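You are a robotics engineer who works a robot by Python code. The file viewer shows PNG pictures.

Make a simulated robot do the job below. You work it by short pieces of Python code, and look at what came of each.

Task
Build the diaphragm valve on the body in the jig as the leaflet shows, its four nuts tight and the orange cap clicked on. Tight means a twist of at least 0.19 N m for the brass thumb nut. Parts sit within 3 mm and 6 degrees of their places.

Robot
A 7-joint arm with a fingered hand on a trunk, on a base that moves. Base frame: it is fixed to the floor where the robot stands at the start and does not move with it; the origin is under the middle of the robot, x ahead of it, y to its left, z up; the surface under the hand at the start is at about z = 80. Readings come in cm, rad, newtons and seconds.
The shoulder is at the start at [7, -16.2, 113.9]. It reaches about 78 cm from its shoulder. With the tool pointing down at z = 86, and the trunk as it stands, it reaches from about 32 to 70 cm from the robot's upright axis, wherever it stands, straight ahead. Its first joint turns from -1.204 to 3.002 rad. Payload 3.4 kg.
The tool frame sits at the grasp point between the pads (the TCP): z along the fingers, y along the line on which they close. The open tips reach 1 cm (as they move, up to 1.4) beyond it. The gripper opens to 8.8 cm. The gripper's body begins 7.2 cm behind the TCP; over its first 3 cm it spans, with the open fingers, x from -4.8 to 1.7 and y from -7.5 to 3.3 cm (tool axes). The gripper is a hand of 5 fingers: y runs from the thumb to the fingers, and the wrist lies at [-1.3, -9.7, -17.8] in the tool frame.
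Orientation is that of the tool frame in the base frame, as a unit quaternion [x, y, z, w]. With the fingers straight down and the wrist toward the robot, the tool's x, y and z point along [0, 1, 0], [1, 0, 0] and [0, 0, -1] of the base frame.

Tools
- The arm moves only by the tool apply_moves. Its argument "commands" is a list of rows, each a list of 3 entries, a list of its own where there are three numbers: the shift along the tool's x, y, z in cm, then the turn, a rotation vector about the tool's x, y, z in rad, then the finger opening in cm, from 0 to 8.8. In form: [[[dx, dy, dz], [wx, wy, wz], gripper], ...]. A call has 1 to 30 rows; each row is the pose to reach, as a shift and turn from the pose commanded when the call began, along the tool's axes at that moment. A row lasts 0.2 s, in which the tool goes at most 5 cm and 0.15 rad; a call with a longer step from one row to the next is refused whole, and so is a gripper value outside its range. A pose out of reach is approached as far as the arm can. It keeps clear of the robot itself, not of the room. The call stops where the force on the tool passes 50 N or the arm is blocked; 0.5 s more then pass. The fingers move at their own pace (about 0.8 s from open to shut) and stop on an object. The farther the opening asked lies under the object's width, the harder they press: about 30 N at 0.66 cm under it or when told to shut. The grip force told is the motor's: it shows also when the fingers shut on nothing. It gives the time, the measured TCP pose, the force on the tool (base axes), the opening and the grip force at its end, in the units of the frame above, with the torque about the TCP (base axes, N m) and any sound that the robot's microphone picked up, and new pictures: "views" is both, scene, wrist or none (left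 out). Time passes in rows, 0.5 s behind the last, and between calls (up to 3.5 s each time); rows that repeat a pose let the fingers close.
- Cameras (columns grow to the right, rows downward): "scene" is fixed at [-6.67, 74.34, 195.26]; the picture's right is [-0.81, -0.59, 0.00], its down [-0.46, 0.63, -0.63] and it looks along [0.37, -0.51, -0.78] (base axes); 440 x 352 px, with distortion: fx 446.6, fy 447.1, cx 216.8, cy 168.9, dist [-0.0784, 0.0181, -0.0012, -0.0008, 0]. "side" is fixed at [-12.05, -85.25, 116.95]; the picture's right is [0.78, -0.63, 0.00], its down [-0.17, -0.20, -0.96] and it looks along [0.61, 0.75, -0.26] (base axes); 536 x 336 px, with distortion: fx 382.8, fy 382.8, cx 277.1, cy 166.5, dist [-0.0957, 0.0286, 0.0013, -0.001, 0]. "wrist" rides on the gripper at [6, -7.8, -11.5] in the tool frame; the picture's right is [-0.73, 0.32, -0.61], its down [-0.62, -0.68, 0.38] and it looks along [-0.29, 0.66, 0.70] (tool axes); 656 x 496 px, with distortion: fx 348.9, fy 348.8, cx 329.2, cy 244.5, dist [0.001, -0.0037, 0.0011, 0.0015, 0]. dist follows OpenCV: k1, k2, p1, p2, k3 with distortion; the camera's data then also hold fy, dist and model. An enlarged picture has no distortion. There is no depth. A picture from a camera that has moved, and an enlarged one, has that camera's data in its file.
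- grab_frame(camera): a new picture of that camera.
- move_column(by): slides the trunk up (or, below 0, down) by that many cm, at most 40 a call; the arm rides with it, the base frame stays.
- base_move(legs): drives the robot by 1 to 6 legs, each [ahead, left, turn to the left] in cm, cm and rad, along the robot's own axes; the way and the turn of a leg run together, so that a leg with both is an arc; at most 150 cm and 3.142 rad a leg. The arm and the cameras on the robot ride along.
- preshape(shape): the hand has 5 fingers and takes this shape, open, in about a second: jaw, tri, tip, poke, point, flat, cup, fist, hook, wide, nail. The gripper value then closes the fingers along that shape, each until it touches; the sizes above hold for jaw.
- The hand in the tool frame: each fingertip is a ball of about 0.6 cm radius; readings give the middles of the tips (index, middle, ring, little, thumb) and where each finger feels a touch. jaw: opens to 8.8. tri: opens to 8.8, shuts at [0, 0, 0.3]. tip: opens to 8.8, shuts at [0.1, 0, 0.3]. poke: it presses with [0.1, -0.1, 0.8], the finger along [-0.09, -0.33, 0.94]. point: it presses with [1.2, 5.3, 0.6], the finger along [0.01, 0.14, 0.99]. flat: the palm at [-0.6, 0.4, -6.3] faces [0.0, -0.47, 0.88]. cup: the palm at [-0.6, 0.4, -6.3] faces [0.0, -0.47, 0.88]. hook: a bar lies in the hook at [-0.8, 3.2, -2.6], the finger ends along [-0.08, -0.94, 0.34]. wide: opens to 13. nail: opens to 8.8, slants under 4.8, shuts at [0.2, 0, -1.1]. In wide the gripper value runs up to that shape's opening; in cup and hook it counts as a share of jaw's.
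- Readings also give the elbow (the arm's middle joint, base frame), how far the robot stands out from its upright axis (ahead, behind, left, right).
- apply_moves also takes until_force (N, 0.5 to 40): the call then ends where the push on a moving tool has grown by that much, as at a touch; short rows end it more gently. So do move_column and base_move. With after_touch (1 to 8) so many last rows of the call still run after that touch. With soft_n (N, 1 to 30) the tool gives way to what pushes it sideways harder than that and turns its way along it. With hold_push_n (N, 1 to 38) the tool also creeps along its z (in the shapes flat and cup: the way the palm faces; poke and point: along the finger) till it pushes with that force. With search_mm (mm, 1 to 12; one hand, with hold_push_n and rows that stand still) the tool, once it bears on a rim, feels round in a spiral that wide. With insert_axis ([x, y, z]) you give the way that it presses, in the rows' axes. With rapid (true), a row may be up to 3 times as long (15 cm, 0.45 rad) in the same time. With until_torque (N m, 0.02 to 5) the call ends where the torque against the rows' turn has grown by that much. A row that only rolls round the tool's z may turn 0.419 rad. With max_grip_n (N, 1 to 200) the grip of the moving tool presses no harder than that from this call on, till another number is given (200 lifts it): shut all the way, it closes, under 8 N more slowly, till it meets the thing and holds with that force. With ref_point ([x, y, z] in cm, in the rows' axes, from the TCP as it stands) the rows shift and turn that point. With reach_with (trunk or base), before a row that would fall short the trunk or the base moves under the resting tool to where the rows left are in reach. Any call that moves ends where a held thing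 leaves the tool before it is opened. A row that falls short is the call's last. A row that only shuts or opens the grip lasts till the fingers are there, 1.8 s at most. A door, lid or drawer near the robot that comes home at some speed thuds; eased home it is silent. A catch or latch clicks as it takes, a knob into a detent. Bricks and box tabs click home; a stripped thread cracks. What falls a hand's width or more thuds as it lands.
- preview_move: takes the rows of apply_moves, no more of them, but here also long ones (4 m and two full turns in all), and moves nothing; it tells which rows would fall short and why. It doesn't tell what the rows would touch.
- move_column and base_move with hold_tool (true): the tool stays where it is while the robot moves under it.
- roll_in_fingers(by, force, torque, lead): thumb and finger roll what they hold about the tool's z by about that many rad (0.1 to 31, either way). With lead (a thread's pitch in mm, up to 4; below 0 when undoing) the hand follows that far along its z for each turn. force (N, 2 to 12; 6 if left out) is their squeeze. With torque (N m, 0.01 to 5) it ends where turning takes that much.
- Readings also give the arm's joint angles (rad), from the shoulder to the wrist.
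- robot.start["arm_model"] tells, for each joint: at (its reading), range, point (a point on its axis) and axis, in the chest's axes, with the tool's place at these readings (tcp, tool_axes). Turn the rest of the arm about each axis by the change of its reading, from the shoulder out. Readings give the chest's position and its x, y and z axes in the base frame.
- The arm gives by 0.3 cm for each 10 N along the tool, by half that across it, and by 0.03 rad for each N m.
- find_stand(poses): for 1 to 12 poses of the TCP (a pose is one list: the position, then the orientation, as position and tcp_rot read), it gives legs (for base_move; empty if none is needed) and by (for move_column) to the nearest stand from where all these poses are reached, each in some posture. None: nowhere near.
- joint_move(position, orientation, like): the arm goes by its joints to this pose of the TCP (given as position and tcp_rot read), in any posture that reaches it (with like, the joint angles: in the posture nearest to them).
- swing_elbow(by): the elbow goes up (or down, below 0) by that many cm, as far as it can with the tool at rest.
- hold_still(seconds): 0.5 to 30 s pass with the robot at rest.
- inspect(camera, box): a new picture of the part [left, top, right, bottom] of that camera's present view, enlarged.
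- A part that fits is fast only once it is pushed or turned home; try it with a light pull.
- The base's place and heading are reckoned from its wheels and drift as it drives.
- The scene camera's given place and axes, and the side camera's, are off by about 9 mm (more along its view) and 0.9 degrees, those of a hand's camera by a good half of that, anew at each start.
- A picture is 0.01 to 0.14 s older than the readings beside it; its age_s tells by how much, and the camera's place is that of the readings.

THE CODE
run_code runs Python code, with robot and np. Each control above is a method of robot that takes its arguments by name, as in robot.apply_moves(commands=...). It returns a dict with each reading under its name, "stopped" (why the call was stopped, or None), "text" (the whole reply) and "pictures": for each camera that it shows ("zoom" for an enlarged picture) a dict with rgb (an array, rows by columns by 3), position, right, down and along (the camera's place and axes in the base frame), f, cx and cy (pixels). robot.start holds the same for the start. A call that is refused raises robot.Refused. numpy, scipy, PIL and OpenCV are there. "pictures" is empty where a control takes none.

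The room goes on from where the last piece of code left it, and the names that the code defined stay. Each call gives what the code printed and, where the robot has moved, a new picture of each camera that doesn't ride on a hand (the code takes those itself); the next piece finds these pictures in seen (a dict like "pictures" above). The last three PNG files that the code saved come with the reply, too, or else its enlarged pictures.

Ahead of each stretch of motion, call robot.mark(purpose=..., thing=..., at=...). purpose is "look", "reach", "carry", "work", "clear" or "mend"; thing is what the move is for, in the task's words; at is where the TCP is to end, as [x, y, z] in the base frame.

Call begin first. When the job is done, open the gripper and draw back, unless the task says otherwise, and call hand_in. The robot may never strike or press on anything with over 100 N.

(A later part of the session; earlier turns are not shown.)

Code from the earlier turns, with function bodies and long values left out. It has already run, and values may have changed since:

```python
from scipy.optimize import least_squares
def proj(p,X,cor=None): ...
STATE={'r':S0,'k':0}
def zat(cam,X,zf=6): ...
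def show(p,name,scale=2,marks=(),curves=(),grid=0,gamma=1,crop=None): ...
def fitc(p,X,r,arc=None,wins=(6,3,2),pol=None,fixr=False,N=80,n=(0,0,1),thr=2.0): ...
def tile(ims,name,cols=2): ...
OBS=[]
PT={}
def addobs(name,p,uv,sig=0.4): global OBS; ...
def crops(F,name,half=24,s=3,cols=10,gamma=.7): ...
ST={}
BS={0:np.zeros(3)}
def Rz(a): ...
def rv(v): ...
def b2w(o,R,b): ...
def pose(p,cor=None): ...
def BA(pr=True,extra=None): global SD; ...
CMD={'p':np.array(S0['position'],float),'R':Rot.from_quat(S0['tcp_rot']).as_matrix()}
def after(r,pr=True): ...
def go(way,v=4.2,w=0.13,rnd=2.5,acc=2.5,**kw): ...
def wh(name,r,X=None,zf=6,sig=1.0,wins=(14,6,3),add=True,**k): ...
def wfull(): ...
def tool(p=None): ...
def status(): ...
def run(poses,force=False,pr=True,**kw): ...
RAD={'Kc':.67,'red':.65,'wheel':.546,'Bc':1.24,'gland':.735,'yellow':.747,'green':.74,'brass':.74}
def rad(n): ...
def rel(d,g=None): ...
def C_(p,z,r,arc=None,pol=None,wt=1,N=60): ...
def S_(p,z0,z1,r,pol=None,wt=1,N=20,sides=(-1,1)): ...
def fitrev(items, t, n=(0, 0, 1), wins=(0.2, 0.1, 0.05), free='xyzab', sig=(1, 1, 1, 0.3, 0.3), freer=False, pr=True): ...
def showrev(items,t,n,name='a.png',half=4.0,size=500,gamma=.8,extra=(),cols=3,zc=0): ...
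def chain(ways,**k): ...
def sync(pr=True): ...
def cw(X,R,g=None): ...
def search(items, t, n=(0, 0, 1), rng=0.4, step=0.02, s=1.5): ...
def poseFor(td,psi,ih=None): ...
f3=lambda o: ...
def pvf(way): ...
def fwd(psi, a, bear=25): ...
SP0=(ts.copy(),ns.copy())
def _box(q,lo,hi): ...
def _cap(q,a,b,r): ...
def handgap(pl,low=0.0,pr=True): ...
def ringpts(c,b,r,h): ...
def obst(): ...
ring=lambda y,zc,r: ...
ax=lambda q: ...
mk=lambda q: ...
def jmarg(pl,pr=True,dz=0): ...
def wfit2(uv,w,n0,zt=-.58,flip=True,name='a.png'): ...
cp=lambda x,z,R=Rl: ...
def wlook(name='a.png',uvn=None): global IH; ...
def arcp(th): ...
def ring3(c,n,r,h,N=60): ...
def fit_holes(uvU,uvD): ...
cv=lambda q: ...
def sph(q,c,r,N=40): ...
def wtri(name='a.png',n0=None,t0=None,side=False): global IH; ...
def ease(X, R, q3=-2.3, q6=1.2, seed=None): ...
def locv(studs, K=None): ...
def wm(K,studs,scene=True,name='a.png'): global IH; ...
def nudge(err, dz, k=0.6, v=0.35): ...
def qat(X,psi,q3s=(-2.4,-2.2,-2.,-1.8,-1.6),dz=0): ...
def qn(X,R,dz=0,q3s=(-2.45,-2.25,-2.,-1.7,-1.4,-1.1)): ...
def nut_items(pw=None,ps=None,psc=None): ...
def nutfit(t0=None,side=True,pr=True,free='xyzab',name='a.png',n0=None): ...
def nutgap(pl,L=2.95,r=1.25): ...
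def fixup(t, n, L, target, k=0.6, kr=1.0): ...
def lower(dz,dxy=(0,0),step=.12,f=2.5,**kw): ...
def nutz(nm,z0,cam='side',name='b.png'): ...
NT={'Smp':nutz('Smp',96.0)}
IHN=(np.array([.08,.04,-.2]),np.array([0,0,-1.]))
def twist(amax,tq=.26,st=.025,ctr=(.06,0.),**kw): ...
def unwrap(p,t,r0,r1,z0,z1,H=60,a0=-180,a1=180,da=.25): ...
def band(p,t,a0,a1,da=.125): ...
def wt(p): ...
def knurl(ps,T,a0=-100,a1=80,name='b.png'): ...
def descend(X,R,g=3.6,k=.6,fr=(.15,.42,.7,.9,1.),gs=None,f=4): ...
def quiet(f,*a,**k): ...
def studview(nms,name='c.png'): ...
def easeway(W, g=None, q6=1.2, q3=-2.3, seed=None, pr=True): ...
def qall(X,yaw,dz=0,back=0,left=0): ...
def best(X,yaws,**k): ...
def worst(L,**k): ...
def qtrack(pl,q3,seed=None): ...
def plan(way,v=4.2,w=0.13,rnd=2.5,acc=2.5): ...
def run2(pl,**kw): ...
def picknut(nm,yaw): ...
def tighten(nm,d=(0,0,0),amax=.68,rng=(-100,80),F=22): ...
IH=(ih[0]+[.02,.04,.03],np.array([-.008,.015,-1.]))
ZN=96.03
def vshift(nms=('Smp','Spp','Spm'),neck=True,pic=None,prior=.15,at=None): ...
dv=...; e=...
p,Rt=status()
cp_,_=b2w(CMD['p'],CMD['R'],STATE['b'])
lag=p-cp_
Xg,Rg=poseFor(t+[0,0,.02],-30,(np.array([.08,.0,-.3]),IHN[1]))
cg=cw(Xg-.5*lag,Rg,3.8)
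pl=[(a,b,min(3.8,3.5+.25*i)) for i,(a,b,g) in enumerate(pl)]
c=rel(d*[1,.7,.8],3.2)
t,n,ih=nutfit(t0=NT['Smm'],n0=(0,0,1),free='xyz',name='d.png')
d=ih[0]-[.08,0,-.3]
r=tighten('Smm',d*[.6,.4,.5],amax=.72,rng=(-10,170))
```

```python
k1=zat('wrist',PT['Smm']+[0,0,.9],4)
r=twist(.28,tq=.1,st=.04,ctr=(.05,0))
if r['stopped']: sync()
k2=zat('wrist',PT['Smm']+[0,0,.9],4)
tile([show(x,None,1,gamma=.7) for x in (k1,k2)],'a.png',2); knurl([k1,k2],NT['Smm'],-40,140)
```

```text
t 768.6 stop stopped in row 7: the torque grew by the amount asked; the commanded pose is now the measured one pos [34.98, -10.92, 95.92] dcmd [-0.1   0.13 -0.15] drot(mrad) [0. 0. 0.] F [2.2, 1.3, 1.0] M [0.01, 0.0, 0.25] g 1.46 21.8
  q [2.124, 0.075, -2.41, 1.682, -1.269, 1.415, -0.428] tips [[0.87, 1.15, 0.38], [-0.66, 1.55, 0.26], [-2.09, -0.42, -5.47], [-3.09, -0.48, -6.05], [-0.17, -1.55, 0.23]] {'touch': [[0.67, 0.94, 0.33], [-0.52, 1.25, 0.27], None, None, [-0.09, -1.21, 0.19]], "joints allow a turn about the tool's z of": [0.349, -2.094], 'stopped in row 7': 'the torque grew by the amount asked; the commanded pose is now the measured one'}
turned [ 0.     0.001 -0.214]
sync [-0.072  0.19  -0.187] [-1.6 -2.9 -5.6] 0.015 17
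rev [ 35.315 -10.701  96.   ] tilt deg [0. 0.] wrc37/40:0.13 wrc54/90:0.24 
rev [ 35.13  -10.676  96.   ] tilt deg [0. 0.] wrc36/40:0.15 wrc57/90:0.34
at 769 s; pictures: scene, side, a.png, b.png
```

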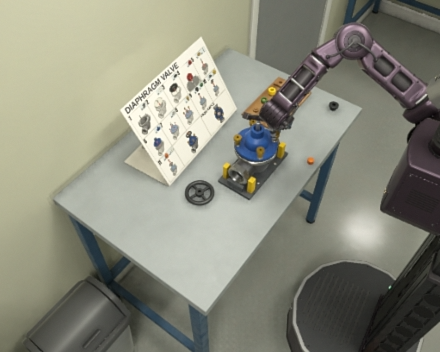

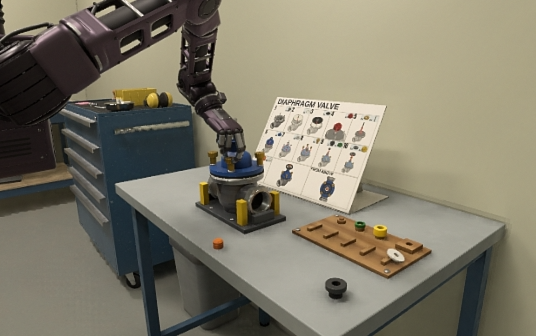

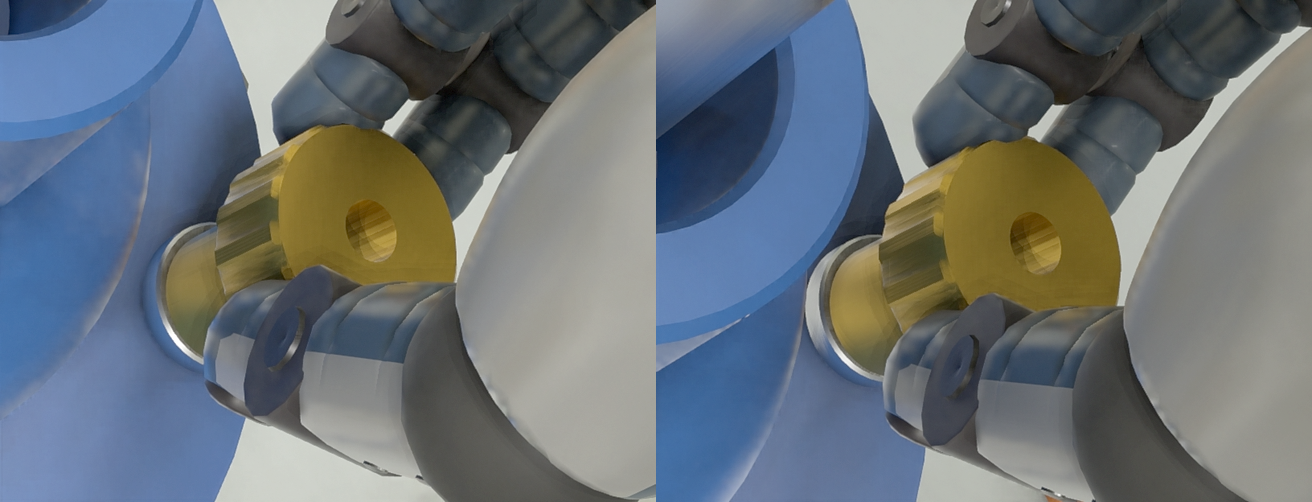

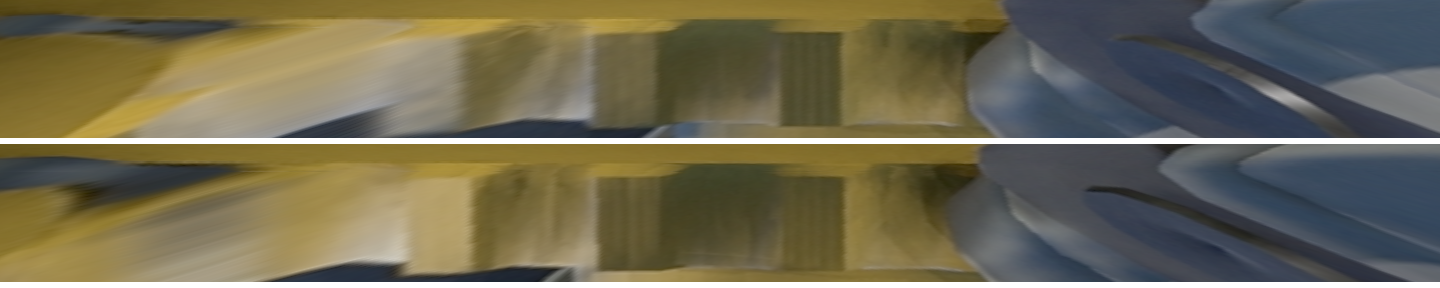

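```python
CMD['g']=0.0; c0=(CMD['p'].copy(),CMD['R'],4.2)
IHG=(np.array([.06,-.02,.05]),np.array([0,0,-1.]))
Xn,Rn=poseFor(PT['green'],-30,IHG)
W=[(35.1,-10.7,98.8,-72,1.28),(37,-17.5,100,-52),(46,-28,93.5,-35),(*(Xn+[0,0,3.0]),-30)]
way=easeway(W,g=4.6)
pl=chain([(way,dict(v=3.6,w=.14,rnd=2.2,acc=2.5))]); pl=[(a,b,max(g,4.2)) for a,b,g in pl]; print(len(pl)); m=jmarg(pl); g_=handgap(pl)
assert m>.05 and g_>.3
robot.mark(purpose='clear',thing='brass thumb nut',at=[float(v) for v in pl[2][0]])
r=run([c0],pr=False)
robot.mark(purpose='reach',thing='green ring',at=[float(v) for v in cw(Xn,Rn)[0]])
r=run2(pl)
quiet(wlook); p,Rt=status(); print('green in tool',Rt.T@(PT['green']-p))
show(wfull(),'a.png',1.3,gamma=.8); tile([show(zat(c_,PT['green']-[0,0,.6],z_),None,1,gamma=.7) for c_,z_ in (('wrist',5),('side',16))],'b.png',2)
```

```text
ease [ 35.1 -10.7  98.8 -72. ] tilt 14.6 q [ 2.2   0.34 -2.3   1.89 -1.41  1.28 -0.49] 0.0 m 0.13 6
ease [ 37.  -17.5 100.  -52. ] tilt 15.7 q [ 2.23  0.69 -2.3   2.05 -1.75  1.2  -0.89] 0.0 m 0.21 6
ease [ 46.  -28.   93.5 -35. ] tilt 0.0 q [ 1.96  0.77 -2.3   1.69 -2.04  1.15 -1.34] 0.0 m 0.26 6
ease [ 53.7 -34.5  85.3 -30. ] tilt 0.0 q [ 1.66  0.67 -2.3   1.11 -1.93  0.76 -1.72] 0.0 m 0.27 3
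15
jm 0.08/6 0.18/6 0.19/6 0.22/6 0.24/6 0.26/6 0.25/6 0.25/6 0.26/6 0.24/6 0.31/6 0.37/6 0.48/6 0.57/6 0.62/6 q [ 1.63  0.7  -2.21  1.11 -1.97  0.8  -1.74]
1.0ti 1.9fi 2.6fi 3.6ti 5.1ti 6.8ti 7.4ti 6.8ti 7.7ti 8.6ti 9.8ti 11.2ti 11.6ca 12.1ca 12.6ca | min (np.float64(0.6319603787252955), 'tips', array([ 35.4, -10.5,  96.1]))
t 773.7 stop None pos [53.24, -34.85, 85.21] dcmd [ 0.197  0.193 -0.089] drot(mrad) [0.7 2.7 0.5] F [-0.5, -0.6, 0.1] M [-0.03, -0.03, 0.02] g 4.54 0.0
  q [1.618, 0.691, -2.176, 1.1, -1.983, 0.819, -1.749] tips [[0.73, 2.9, 0.41], [-0.68, 2.92, 0.33], [-2.08, -0.66, -4.61], [-3.04, -0.77, -5.24], [-0.06, -2.99, 0.26]] {"joints allow a turn about the tool's z of": [0.873, -0.524]}
green X=[ 53.678 -34.513  82.249] r=0.753 rms=0.15 n=80 d [-0.042 -0.08   0.   ]
yellow X=[ 53.728 -39.938  82.997] r=0.747 rms=99.00 n=0 d [0. 0. 0.]
true [ 53.792 -34.138  85.17 ] true-cmd [ 0.079  0.348 -0.129] rot [ 0.7  3.3 -0.6] true-read [-0.115  0.153 -0.04 ]
true [ 53.792 -34.138  85.17 ] true-cmd [ 0.079  0.348 -0.129] rot [ 0.7  3.3 -0.6] true-read [-0.115  0.153 -0.04 ]
green in tool [-0.293  0.091  2.921]
at 774 s; pictures: scene, side, a.png, b.png
```

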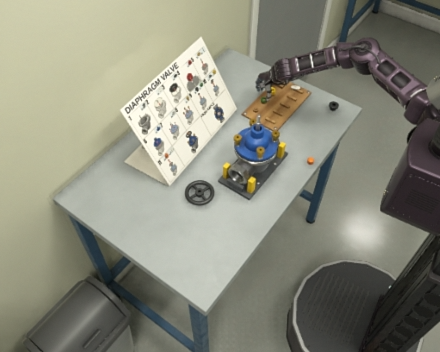

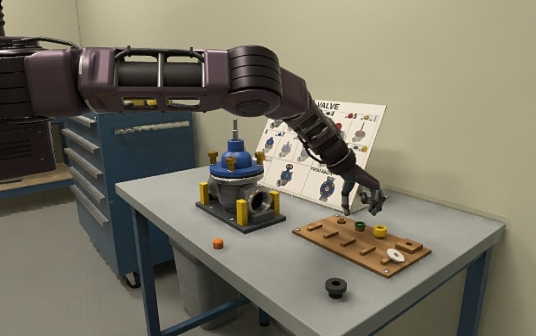

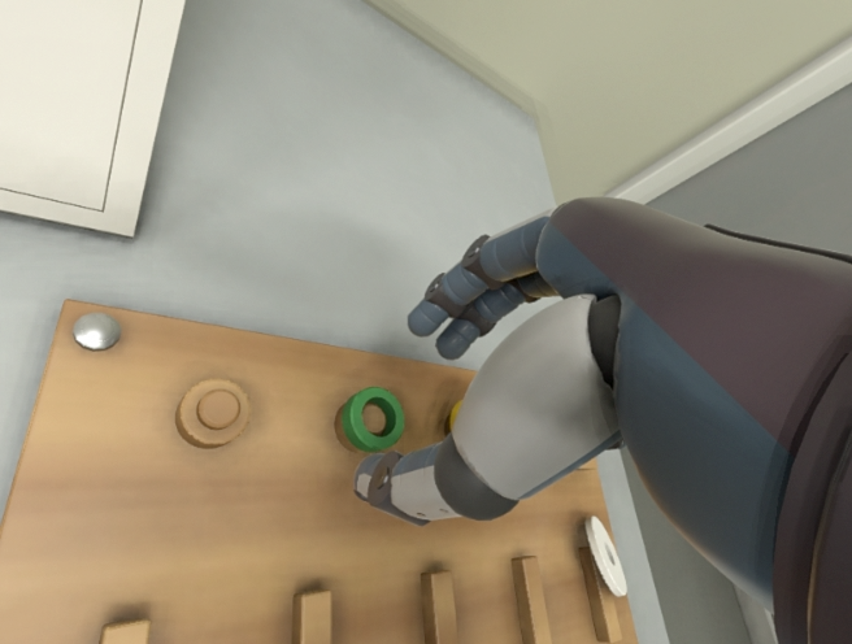

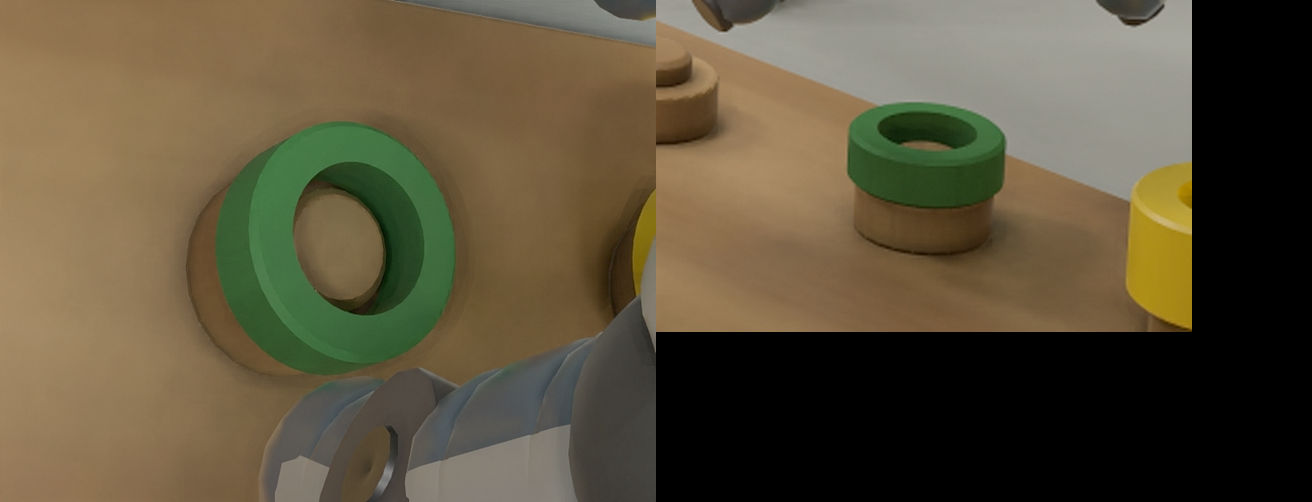

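```python
pw=zat('wrist',PT['green']-[0,0,.4],5); ps=zat('side',PT['green']-[0,0,.4],16)
it=[C_(pw,0,.745),C_(pw,0,1.11),C_(pw,-.77,1.19,arc=[(-70,70)]),C_(pw,-.08,1.19,arc=[(-70,70)]),C_(ps,0,.745),C_(ps,-.77,1.19,arc=[(-70,70)]),S_(ps,-.15,-.7,1.19,N=10)]
t,n=fitrev(it,PT['green'],wins=(.08,.05,.03),free='xyz',freer=True); showrev(it,t,n,half=2,size=600)
```

```text
rev [ 53.72  -34.445  82.237] tilt deg [0. 0.] wrc60/60:0.12 wrc32/60:0.16 wrc60/60:0.15 wrc60/60:0.05 sic59/60:0.10 sic60/60:0.30 sis20/20:0.10 ('r', array([0.752, 1.119, 1.172, 1.185, 0.746, 1.159, 1.178]))
at 774 s; pictures: a.png
```

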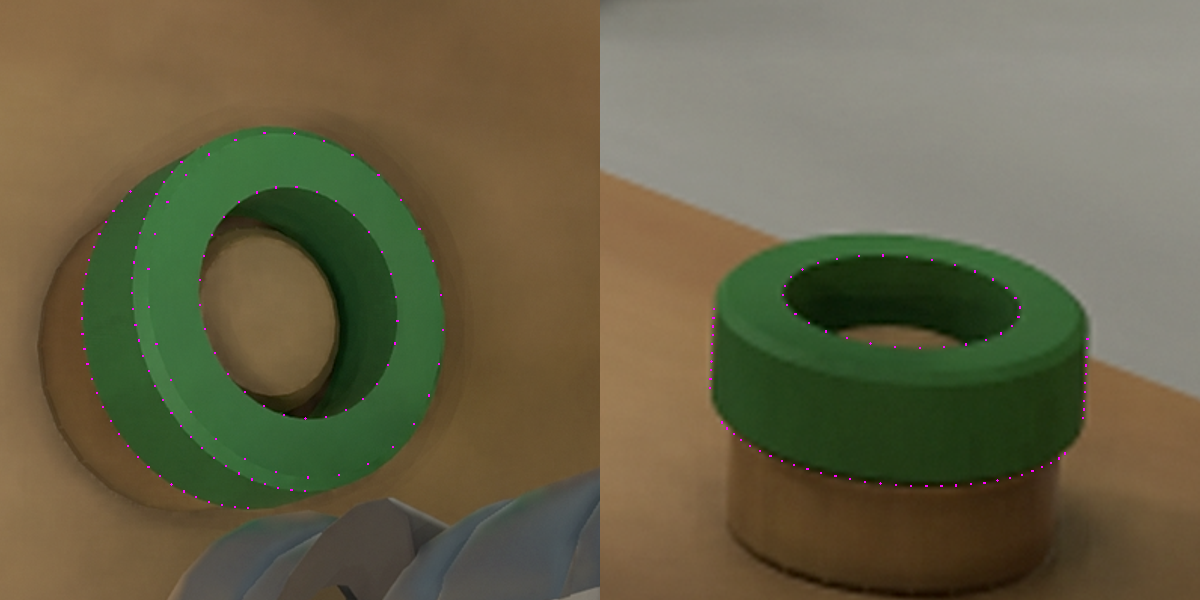

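```python
def green_items(pw,t,full=True):
    it=[C_(pw,0,.748,N=70)]
    if full: it+=[C_(pw,-.08,1.182,arc=[(-70,70)],N=30,wt=.7),C_(pw,-.755,1.182,arc=[(-70,70)],N=40),C_(pw,0,1.115,arc=[(110,250)],N=30,wt=.7)]
    return it
def partfit(items,t0=None,n0=None,free='xyzab',zf=4,name='a.png',zc=-.4,half=2.6,rng=.3,extra=None,pr=True):
    p,Rt=tool(); t=p+Rt@IH[0] if t0 is None else np.array(t0,float); n=Rt@IH[1] if n0 is None else np.array(n0,float)
    pw=zat('wrist',t+zc*n,zf); it=items(pw,t,False)
    if rng: t=search(it,t,n,rng=rng)
    t,n=fitrev(it,t,n,wins=(.1,.05),free='xy',pr=False)
    it=items(pw,t,True)+(extra(t) if extra else [])
    t,n=fitrev(it,t,n,wins=(.1,.06,.035),free=free,pr=pr)
    showrev(it,t,n,name,half=half,size=640,zc=zc)
    ih=(Rt.T@(t-p),Rt.T@n); print('in hand',ih[0],ih[1]); return t,n,ih
def pickpart(items,X,yaw,ihd,gopen,F=5,n0=(0,0,1),tol=(.12,.15,.1),R=None,**k):
    Xn,Rn=poseFor(X,yaw,ihd) if R is None else (np.array(X)-R@ihd[0],R)
    r=descend(Xn+[0,0,.05],Rn,g=gopen)
    t,n,ih=partfit(items,t0=X,n0=n0,free='xyz',**k); d=ih[0]-ihd[0]; print('d',d)
    assert np.abs(d).max()<.45
    if (np.abs(d)>tol).any():
        c=rel(np.clip(d,-.3,.3)*[.9,.7,.9],gopen-.4); r=run([c]); t,n,ih=partfit(items,t0=X,n0=n0,free='xyz',**k); d=ih[0]-ihd[0]; print('d',d)
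    assert (np.abs(d)<np.array(tol)+.06).all()
    c=(CMD['p'].copy(),CMD['R'],0.0); r=run([c,c],max_grip_n=F)
    return partfit(items,t0=t,n0=n0,**k)
t,n,ih=pickpart(green_items,PT['green'],-30,IHG,3.5)
```

```text
t 775.5 stop None pos [53.08, -35.22, 82.25] dcmd [ 0.098  0.042 -0.099] drot(mrad) [1.7 1.  0.6] F [-0.4, -0.5, 0.1] M [-0.02, 0.0, 0.0] g 3.57 0.0
  q [1.546, 0.672, -2.178, 1.042, -2.007, 0.763, -1.728] tips [[0.72, 2.36, 0.27], [-0.65, 2.31, 0.27], [-2.08, -0.66, -4.61], [-2.97, -0.7, -5.25], [-0.05, -2.46, 0.24]] {"joints allow a turn about the tool's z of": [0.698, -0.524]}
rev [ 53.706 -34.555  82.274] tilt deg [0. 0.] wrc70/70:0.18 wrc28/30:0.11 wrc40/40:0.23 wrc23/30:0.10 
in hand [ 0.099 -0.008 -0.047] [-0.    -0.002 -1.   ]
d [ 0.039  0.012 -0.097]
t 777.0 stop None pos [53.06, -35.24, 82.26] dcmd [ 0.078  0.022 -0.089] drot(mrad) [ 1.7  1.  -1.1] F [-0.9, -0.4, 0.1] M [0.03, 0.03, 0.01] g 1.66 3.4
  q [1.546, 0.672, -2.178, 1.042, -2.007, 0.763, -1.728] tips [[0.79, 1.41, 0.28], [-0.61, 1.27, 0.35], [-2.14, -0.61, -4.85], [-3.05, -0.68, -5.39], [-0.03, -1.61, 0.33]] {'mean force': [-0.02, -0.18, 0.18], 'touch': [[0.66, 0.92, 0.32], [-0.37, 0.87, 0.25], None, None, [0.1, -1.05, 0.29]], "joints allow a turn about the tool's z of": [0.698, -0.524]}
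rev [ 53.779 -34.53   82.25 ] tilt deg [-0.14  0.5 ] wrc70/70:0.13 wrc21/30:0.17 wrc27/40:0.17 wrc26/30:0.17 
in hand [ 0.173  0.047 -0.012] [ 0.006 -0.009 -1.   ]
at 777 s; pictures: scene, side, a.png
```

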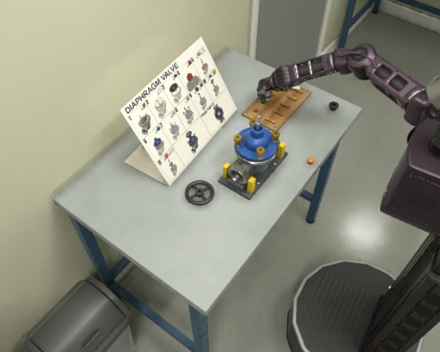

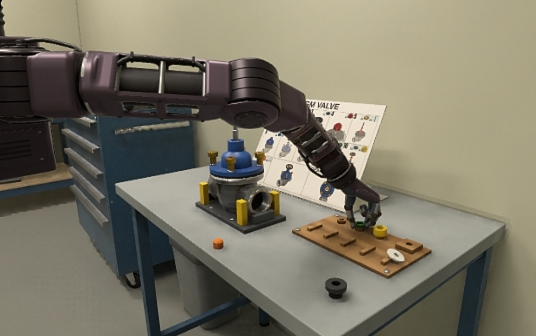

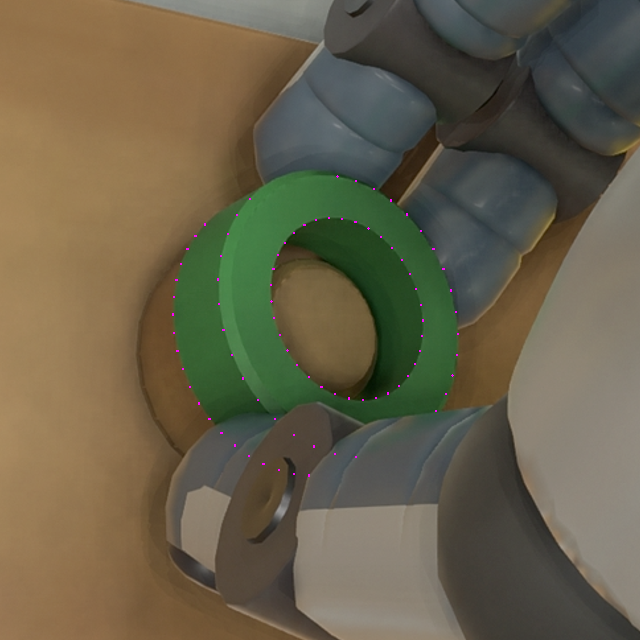

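```python
IH=ih; SPT=SP0[0].copy()
Xh,Rh=poseFor(SPT+[0,0,.77+.7],-8)
robot.mark(purpose='carry',thing='green ring',at=[float(v) for v in cw(Xh,Rh)[0]])
r=go([(CMD['p']+[0,0,2.4],CMD['R'],0.0)],v=.8,acc=2,max_grip_n=5)
t,n,ih=partfit(green_items); IH=ih
Xh,Rh=poseFor(SPT+[0,0,.77+.7],-8)
W=[(51.5,-30,93,-27),(45.5,-16.5,104.5,-16),(40.3,-7.6,108.3,-9)]
way=easeway(W)+[cw(Xh+[0,0,1.0],Rh),cw(Xh,Rh)]
pl=chain([(way,dict(v=3.2,w=.12,rnd=2.0,acc=3.5))]); print(len(pl)); m=jmarg(pl); print(handgap(pl)); print(nutgap(pl,1.0,2.4)); print(pvf(pl))
```

```text
t 778.2 stop None pos [53.15, -35.39, 84.68] dcmd [ 0.168 -0.128 -0.069] drot(mrad) [1.7 1.  0.6] F [0.6, 0.3, 0.2] M [0.02, -0.03, 0.0] g 1.64 3.5
  q [1.602, 0.698, -2.171, 1.089, -1.99, 0.806, -1.754] tips [[0.79, 1.41, 0.28], [-0.75, 1.25, 0.3], [-2.11, -0.44, -5.07], [-2.93, -0.61, -5.55], [-0.03, -1.61, 0.33]] {'touch': [[0.72, 1.05, 0.27], [-0.39, 0.8, 0.37], None, None, [0.02, -1.13, 0.27]], "joints allow a turn about the tool's z of": [0.873, -0.524]}
rev [ 54.078 -34.566  84.532] tilt deg [0.26 1.21] wrc66/70:0.15 wrc19/30:0.21 wrc26/40:0.21 wrc26/30:0.24 
in hand [ 0.209  0.036 -0.009] [ 0.021 -0.008 -1.   ]
ease [ 51.5 -30.   93.  -27. ] tilt 0.0 q [ 1.89  0.72 -2.3   1.39 -1.93  0.93 -1.67] 0.0 m 0.27 3
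ease [ 45.5 -16.5 104.5 -16. ] tilt 0.0 q [ 2.23  0.54 -2.3   1.7  -1.73  1.08 -1.6 ] 0.0 m 0.27 3
ease [ 40.3  -7.6 108.3  -9. ] tilt 0.0 q [ 2.39  0.34 -2.3   1.8  -1.56  1.04 -1.52] 0.0 m 0.27 3
16
jm 0.59/6 0.55/6 0.49/6 0.43/6 0.38/6 0.34/6 0.35/6 0.33/6 0.31/6 0.30/6 0.29/6 0.30/6 0.31/6 0.33/6 0.35/6 0.36/6 q [ 2.31  0.36 -2.25  1.86 -1.66  1.06 -1.43]
12.4ca 12.4ca 12.7ca 12.8th 12.0ca 10.3ca 9.4ca 9.0ca 9.5ca 7.5th 5.7th 4.3ti 3.3ti 3.5ti 2.3ti 1.4ti | min (np.float64(1.4487042008474664), 'tips', array([ 39.4,  -6.6, 105.8]))
1.4487042008474664
[28.  27.1 25.6 23.9 21.7 19.2 16.7 14.3 11.8  9.3  6.4  3.5  2.1  2.6  1.3  0.5]
ok
at 778 s; pictures: scene, side, a.png
```

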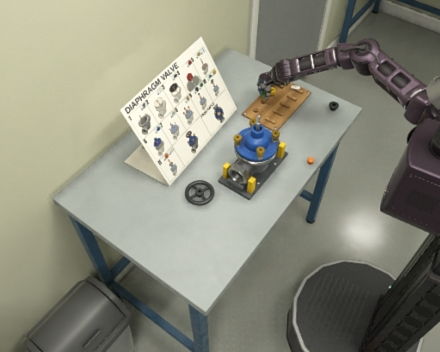

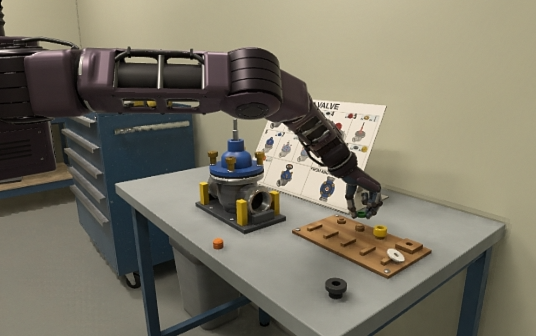

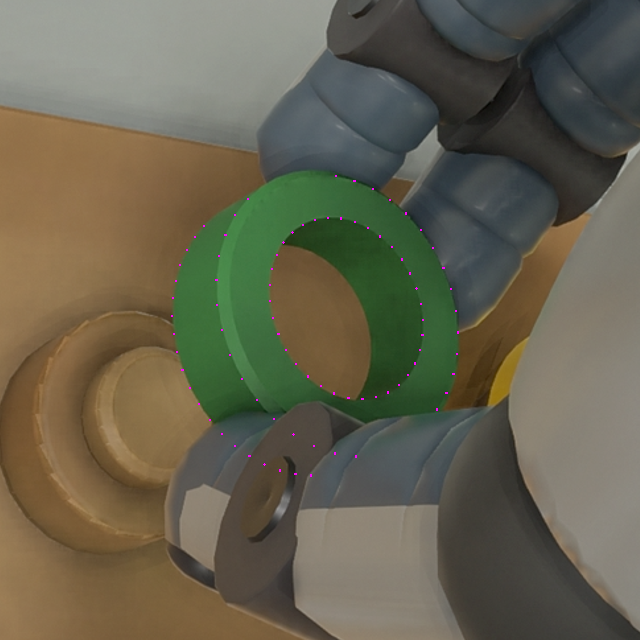

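```python
r=run2(pl,max_grip_n=5)
show(wfull(),'b.png',1.3,gamma=.8)
status(); t,n,ih=partfit(green_items); dv=vshift(neck=True)
tile([show(zat(c_,SPT-[0,0,1.5],z_),None,1,gamma=.7) for c_,z_ in (('wrist',2.5),('side',8))],'c.png',2)
```

```text
t 781.9 stop None pos [39.2, -6.96, 105.85] dcmd [ 0.114 -0.011  0.043] drot(mrad) [-0.3  3.1  0.5] F [0.2, 0.1, -0.7] M [0.02, 0.0, -0.03] g 1.52 4.1
  q [2.225, 0.405, -2.129, 1.85, -1.723, 1.169, -1.447] tips [[0.68, 1.42, 0.31], [-0.79, 1.21, 0.35], [-2.08, -0.36, -5.19], [-3.1, -0.52, -5.61], [-0.03, -1.61, 0.33]] {'touch': [[0.67, 0.94, 0.37], [-0.46, 0.77, 0.31], None, None, [0.15, -1.12, 0.28]], "joints allow a turn about the tool's z of": [1.047, -1.047]}
true [ 39.452  -6.423 105.627] true-cmd [ 0.039  0.142 -0.18 ] rot [-1.4  3.2  1.7] true-read [-0.075  0.152 -0.223]
rev [ 39.558  -6.283 105.563] tilt deg [-0.06 -1.02] wrc44/70:0.13 wrc18/30:0.23 wrc25/40:0.06 wrc25/30:0.15 
in hand [0.152 0.087 0.066] [ 0.002 -0.01  -1.   ]
Smp 79 [-0.066  0.101] | Spp 80 [-0.115  0.044] | Spm 10 [ 0.283 -0.259] | neck 67 [-0.033  0.037]
valve shift [-0.081  0.082  0.021 -0.003] res [ 0.01   0.002  0.006 -0.061 -0.05   0.022]
at 782 s; pictures: scene, side, b.png, a.png, c.png
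```

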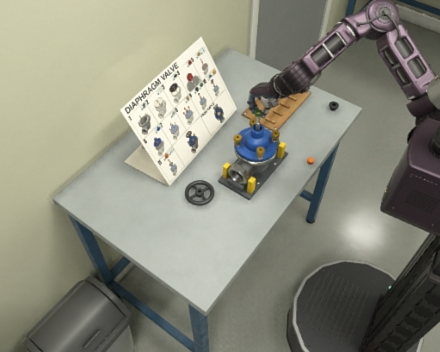

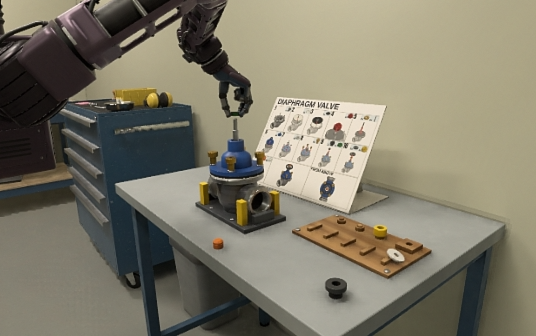

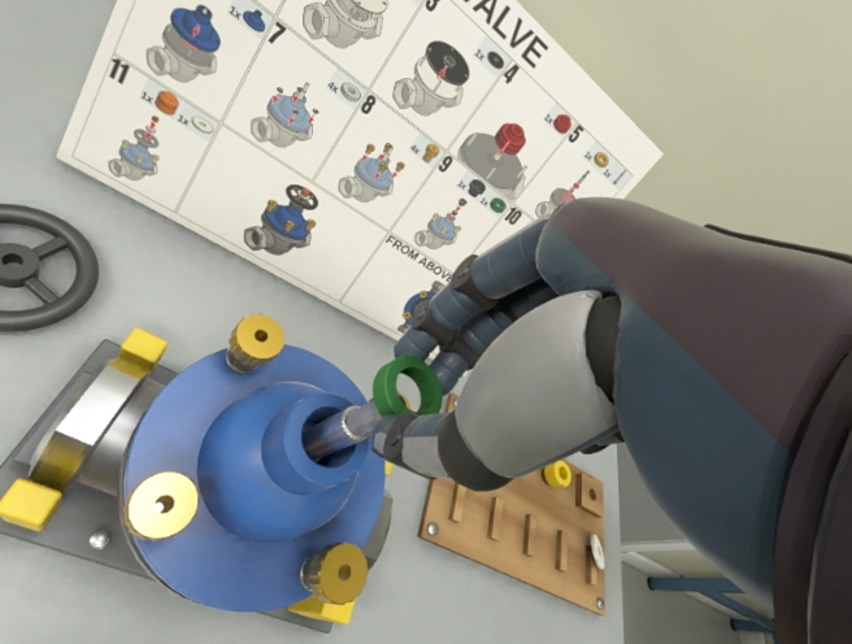

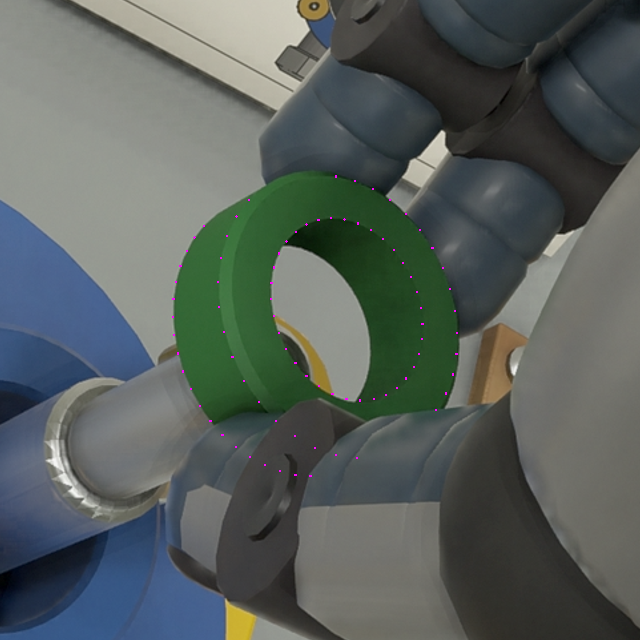

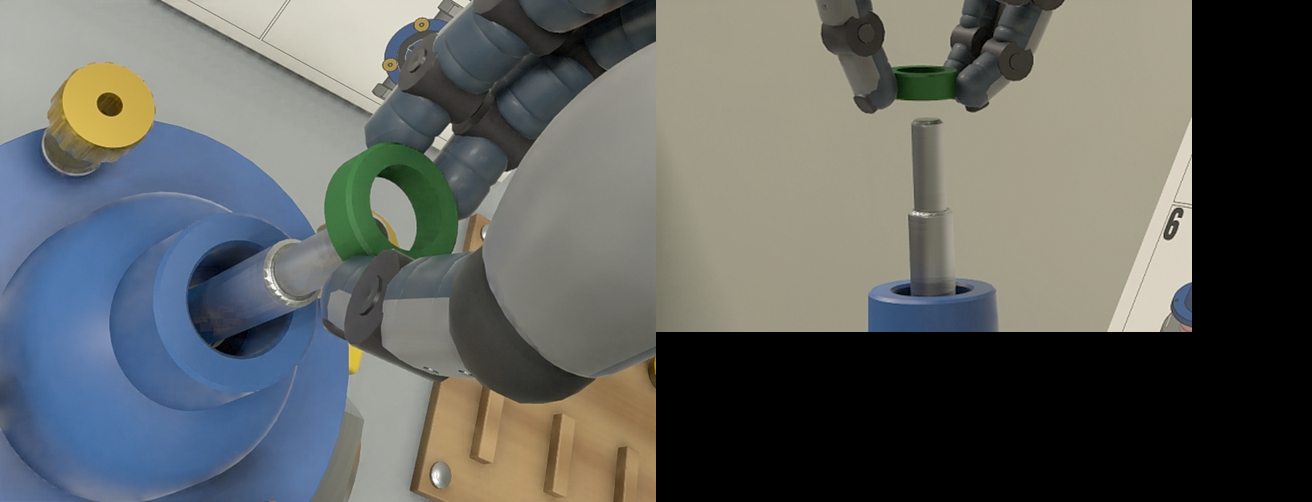

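```python
def spfit(zmin=-5.2,zmax=-.2,wz=(-4.8,-1.6),name='b.png',t0=None,shoulder=True,free='xyab',ws=None):
    t=SPT.copy() if t0 is None else t0; n=SP0[1]/np.linalg.norm(SP0[1])
    ps=zat('side',t+[0,0,(zmin+zmax)/2],9); pw=zat('wrist',t+[0,0,(wz[0]+wz[1])/2],4); it=[]
    for p_,(a,b),k_ in ((pw,wz,{} if ws is None else dict(sides=ws)),(ps,(zmin,zmax),{})):
        if b>-2.4: it.append(S_(p_,max(a,-2.65),b,.495,N=24,**k_))
        if a<-3.3: it.append(S_(p_,a,min(b,-3.05),.70,N=24,**k_))
    if shoulder: it.append(C_(pw,-2.9,.70,arc=[(-75,75)],N=30,wt=.7))
    t=search(it,t,n,rng=.25)
    t,n=fitrev(it,t,n,wins=(.15,.08,.04),free=free,sig=(1,1,1,.02,.02)); showrev(it,t,n,name,half=3.2,size=600,zc=(zmin+zmax)/2); return t,n
def side_green(t):
    ps=zat('side',t,14); return [C_(ps,0,.748,N=40),C_(ps,-.755,1.182,arc=[(-60,60)],N=30),C_(ps,0,1.115,arc=[(120,240)],N=30)]
ts,ns=spfit()
t,n,ih=partfit(green_items,extra=side_green)
axis_at=lambda z,ts,ns: ts+ns*(z-ts[2])/ns[2]
print('err',t-.77*n-ts, 'axis at neck',axis_at(99.04,ts,ns)-PT['neck'])
```

```text
rev [ 39.513  -6.491 104.35 ] tilt deg [0.2  0.23] wrs30/48:0.14 wrs48/48:0.25 sis24/48:0.04 sis47/48:0.13 wrc12/30:0.73 
rev [ 39.503  -6.241 105.657] tilt deg [ 0.91 -0.6 ] wrc48/70:0.19 wrc19/30:0.23 wrc26/40:0.27 wrc28/30:0.22 sic13/40:0.41 sic0/30:1.26 sic15/30:0.36 
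in hand [ 0.188  0.026 -0.026] [ 0.011  0.006 -1.   ]
err [-0.022  0.258  0.537] axis at neck [ 0.087 -0.057  0.007]
at 782 s; pictures: b.png, a.png
```

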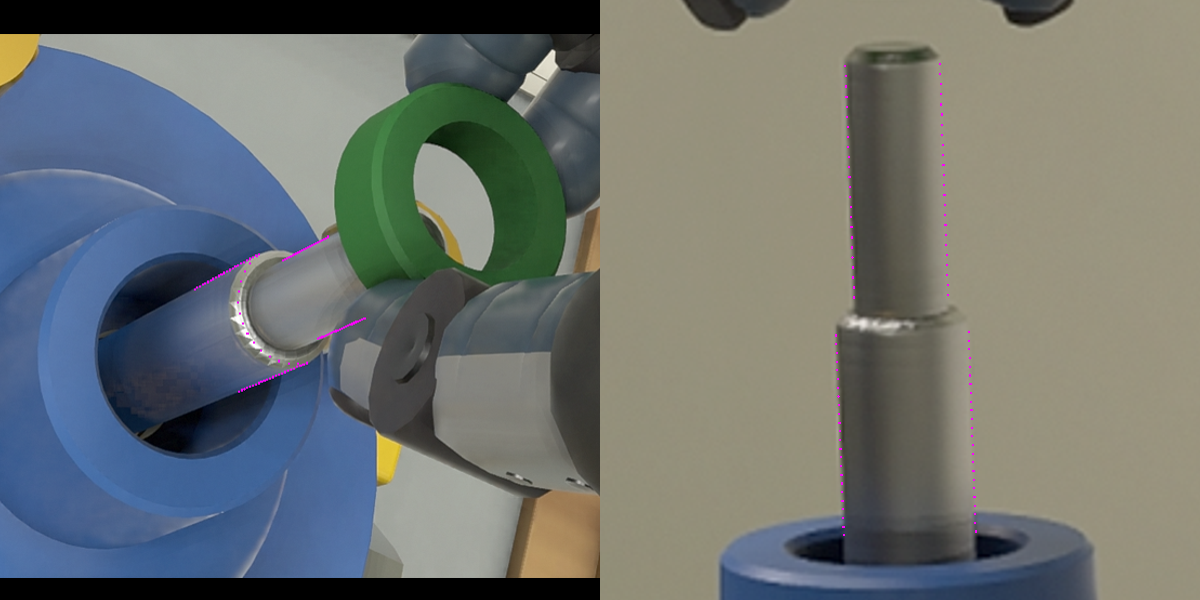

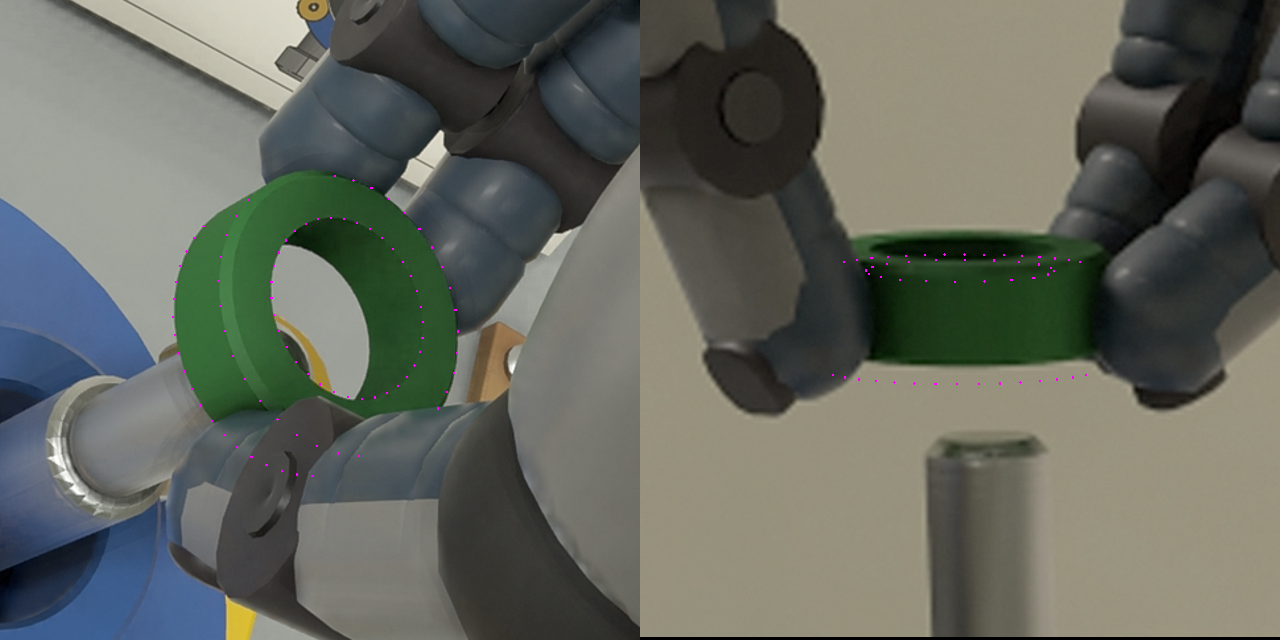

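```python
NN={'nutMP':'Smp','nutPP':'Spp','nutPM':'Spm','nutMM':'Smm'}
for k_,s_ in NN.items(): PT[k_]=np.r_[PT[s_][:2],ZN]; RAD[k_]=.339
def nutobs(cams=('wrist',),names=NN,pic=None,rng=.35):
    F=[]
    for cam in cams:
        for k_ in names:
            X=PT[k_]
            if cam=='wrist':
                uv=proj(wfull(),X)
                if not(15<uv[0]<641 and 15<uv[1]<481): continue
            pw=zat(cam,X,6 if cam=='wrist' else 20); X1=search([C_(pw,0,.339,N=60)],X,rng=rng if cam=='wrist' else .12,step=.015)
            f=fitc(pw,X1,.339,wins=(5,3,2),pol=None,fixr=True); F.append(f); ok=f['n']>58 and np.hypot(*(f['X']-X)[:2])<rng+.05
            print(cam[:2],k_,f['n'],np.round(f['X']-X,3)[:2],'' if ok else 'REJ',end=' | ')
            if ok: addobs(k_,pw,f['uv'],1.)
    print()
    if pic: crops(F,pic,half=40,s=2,cols=6)
nutobs(('wrist','side','scene'),pic='c.png')
```

```text
wr nutMP 78 [-0.066  0.1  ]  | wr nutPP 80 [-0.115  0.044]  | wr nutPM 13 [ 0.26  -0.238] REJ | wr nutMM 74 [-0.12   0.145]  | si nutMP 80 [0.048 0.056]  | si nutPP 0 [ 0.09 -0.09] REJ | si nutPM 80 [-0.049 -0.029]  | si nutMM 78 [-0.026  0.075]  | sc nutMP 74 [0.022 0.073]  | sc nutPP 80 [ 0.019 -0.005]  | sc nutPM 80 [-0.061  0.005]  | sc nutMM 80 [-0.056  0.075]  |
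at 782 s; pictures: c.png
```

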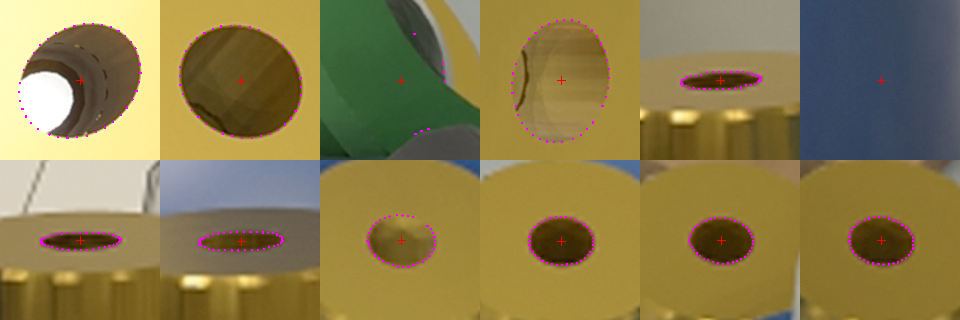

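```python
OBS=[o for o in OBS if not(o[0] in('Smm','Smp','Spm','Spp','neck') and o[1]['cam']=='wrist' and o[1]['k']>=158)]
def neckobs(arc=(-110,110)):
    w_=zat('wrist',PT['neck'],4); f=fitc(w_,PT['neck'],1.318,wins=(10,5,3,2),pol=None,arc=[arc],fixr=True); print('neck',f['n'],np.round(f['X']-PT['neck'],3))
    if f['n']>55: addobs('neck',w_,f['uv'],1.)
def station(neck=False,more=()):
    nutobs()
    if neck: neckobs()
    for n_ in more:
        uv=proj(wfull(),PT[n_])
        if 15<uv[0]<641 and 15<uv[1]<481:
            f=wh(n_,rad(n_),pol=None,wins=(14,6,3,2),add=False)
            if f['n']>55 and abs(f['r']-rad(n_))<.025: addobs(n_,f['p'],f['uv'],1.)
    quiet(BA); print('station',ST.get(STATE['k'])); return status()
station(more=('yellow',)); print({k_:np.round(PT[k_],3) for k_ in list(NN)+['neck']}); neckobs()
ts,ns=spfit(shoulder=False)
t,n,ih=partfit(green_items,extra=side_green)
print('err',t-.77*n-ts, 'axis at neck',axis_at(99.04,ts,ns)-PT['neck'])
```

```text
wr nutMP 79 [-0.065  0.1  ]  | wr nutPP 80 [-0.115  0.044]  | wr nutPM 11 [ 0.282 -0.258] REJ | wr nutMM 80 [-0.118  0.145]  | 
yellow X=[ 53.749 -39.944  82.997] r=1.040 rms=0.40 n=30 d [ 0.028 -0.006  0.   ]

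station [-0.    -0.    -0.     0.048 -0.065  0.081]
true [ 39.545  -6.446 105.703] true-cmd [ 0.112  0.067 -0.104] rot [-1.7  2.8  1.2] true-read [-0.002  0.077 -0.147]
{'nutMP': array([35.364, -2.175, 96.022]), 'nutPP': array([43.706, -2.25 , 96.012]), 'nutPM': array([ 43.635, -10.599,  96.019]), 'nutMM': array([ 35.291, -10.513,  96.025]), 'neck': array([39.428, -6.442, 99.036])}
neck 68 [ 0.064 -0.028  0.   ]
rev [ 39.532  -6.468 104.35 ] tilt deg [0.07 0.09] wrs33/48:0.19 wrs48/48:0.04 sis24/48:0.04 sis47/48:0.11 
rev [ 39.592  -6.261 105.753] tilt deg [ 1.75 -0.04] wrc39/70:0.13 wrc17/30:0.29 wrc27/40:0.15 wrc28/30:0.26 sic14/40:0.42 sic24/30:0.18 sic4/30:0.20 
in hand [ 0.191  0.02  -0.046] [ 0.023  0.019 -1.   ]
err [0.037 0.208 0.633] axis at neck [ 0.098 -0.034  0.004]
at 782 s; pictures: b.png, a.png
```

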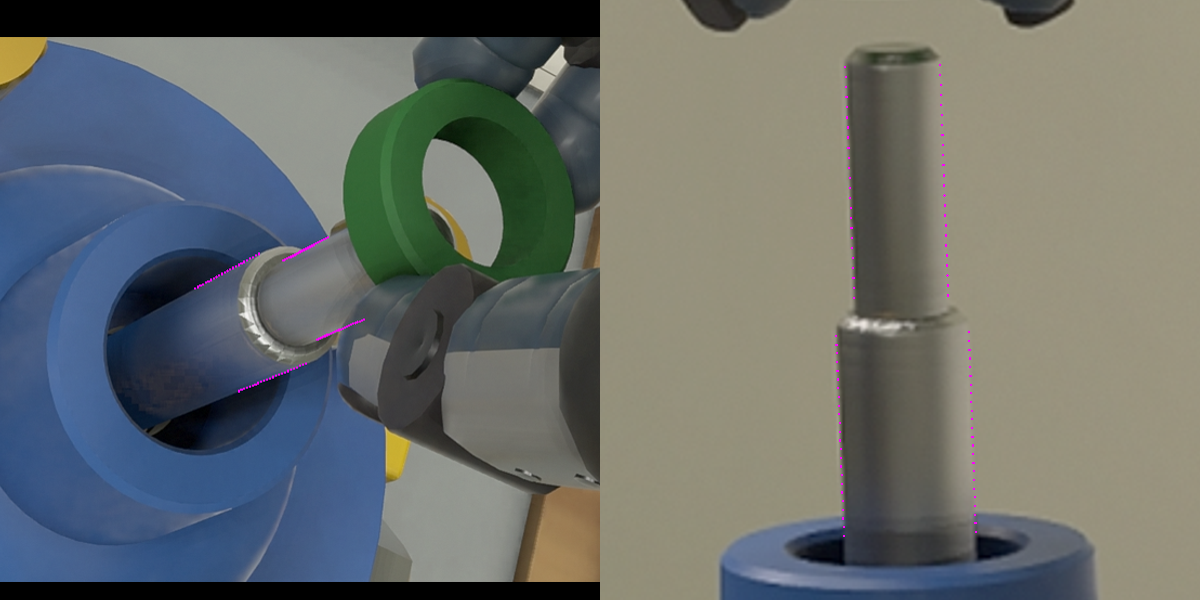

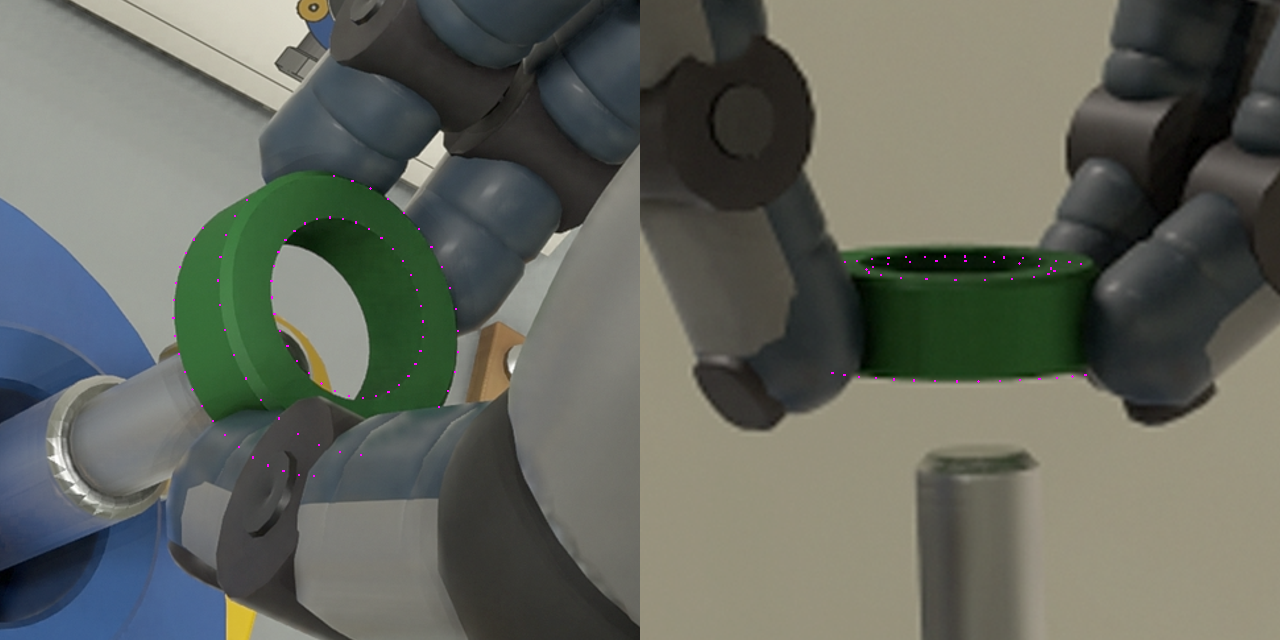

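```python
IH=ih; SPT=ts.copy(); SPN=ns.copy()
def slide(err,dz,k=.8,v=.55,first=.25,f=2.5,rot=None):
    # take out err (xy) early, then go straight down by dz
    p,Rt=tool(); cp_,_=b2w(CMD['p'],CMD['R'],STATE['b']); lag=p-cp_; Q=Rz(-BS[STATE['b']][2]); d=Q@np.r_[-np.array(err[:2])+(1-k)*lag[:2],0]
    R1=CMD['R'] if rot is None else rv(rot)@CMD['R']
    pl=chain([([(CMD['p']+d+[0,0,-min(first,dz/2)],R1,CMD['g'])],dict(v=.3,w=.03,acc=1)),([(CMD['p']+d+[0,0,-dz],R1,CMD['g'])],dict(v=v,acc=2))])
    r=run(pl,until_force=f) if f else run(pl)
    if r['stopped']: sync()
    return r
e=t-.77*n-ts; r=slide(e,(t[2]-.77)-(101.55+.45))
station(); ts,ns=spfit(shoulder=False,zmin=-5.2,zmax=-3.1,wz=(-4.9,-3.2),t0=SPT,free='xy')
t,n,ih=partfit(green_items,extra=side_green)
print('err',t-.77*n-axis_at(101.55,ts,ns))
```

```text
t 784.0 stop None pos [39.17, -7.22, 102.89] dcmd [ 0.1   -0.077  0.066] drot(mrad) [-0.3  3.1 -1. ] F [0.3, 0.4, -0.3] M [0.0, 0.03, -0.03] g 1.47 3.1
  q [2.171, 0.407, -2.159, 1.883, -1.803, 1.147, -1.381] tips [[0.68, 1.42, 0.31], [-0.79, 1.21, 0.35], [-2.08, -0.36, -5.19], [-3.1, -0.52, -5.61], [-0.03, -1.61, 0.33]] {'touch': [[0.64, 1.01, 0.33], [-0.54, 0.81, 0.43], None, None, [-0.05, -1.07, 0.24]], "joints allow a turn about the tool's z of": [1.047, -1.047]}
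wr nutMP 78 [ 0.072 -0.053]  | wr nutPP 80 [ 0.04  -0.056]  | wr nutPM 18 [ 0.263 -0.381] REJ | wr nutMM 70 [ 0.071 -0.023]  | 

station [ 0.     0.     0.    -0.07   0.044  0.02 ]
true [ 39.512  -6.739 102.718] true-cmd [ 0.101 -0.039 -0.106] rot [-2.9  2.4  0.4] true-read [-0.001  0.038 -0.172]
rev [ 39.319  -6.28  104.35 ] tilt deg [0.03 0.61] wrs27/48:0.14 sis18/48:0.53 
rev [ 39.511  -6.551 102.825] tilt deg [ 0.38 -0.4 ] wrc57/70:0.22 wrc16/30:0.32 wrc26/40:0.25 wrc16/30:0.45 sic7/40:0.92 sic25/30:0.10 sic10/30:0.11 
in hand [ 0.188 -0.029 -0.103] [ 0.012 -0.003 -1.   ]
err [ 0.188 -0.236  0.505]
at 784 s; pictures: scene, side, b.png, a.png
```

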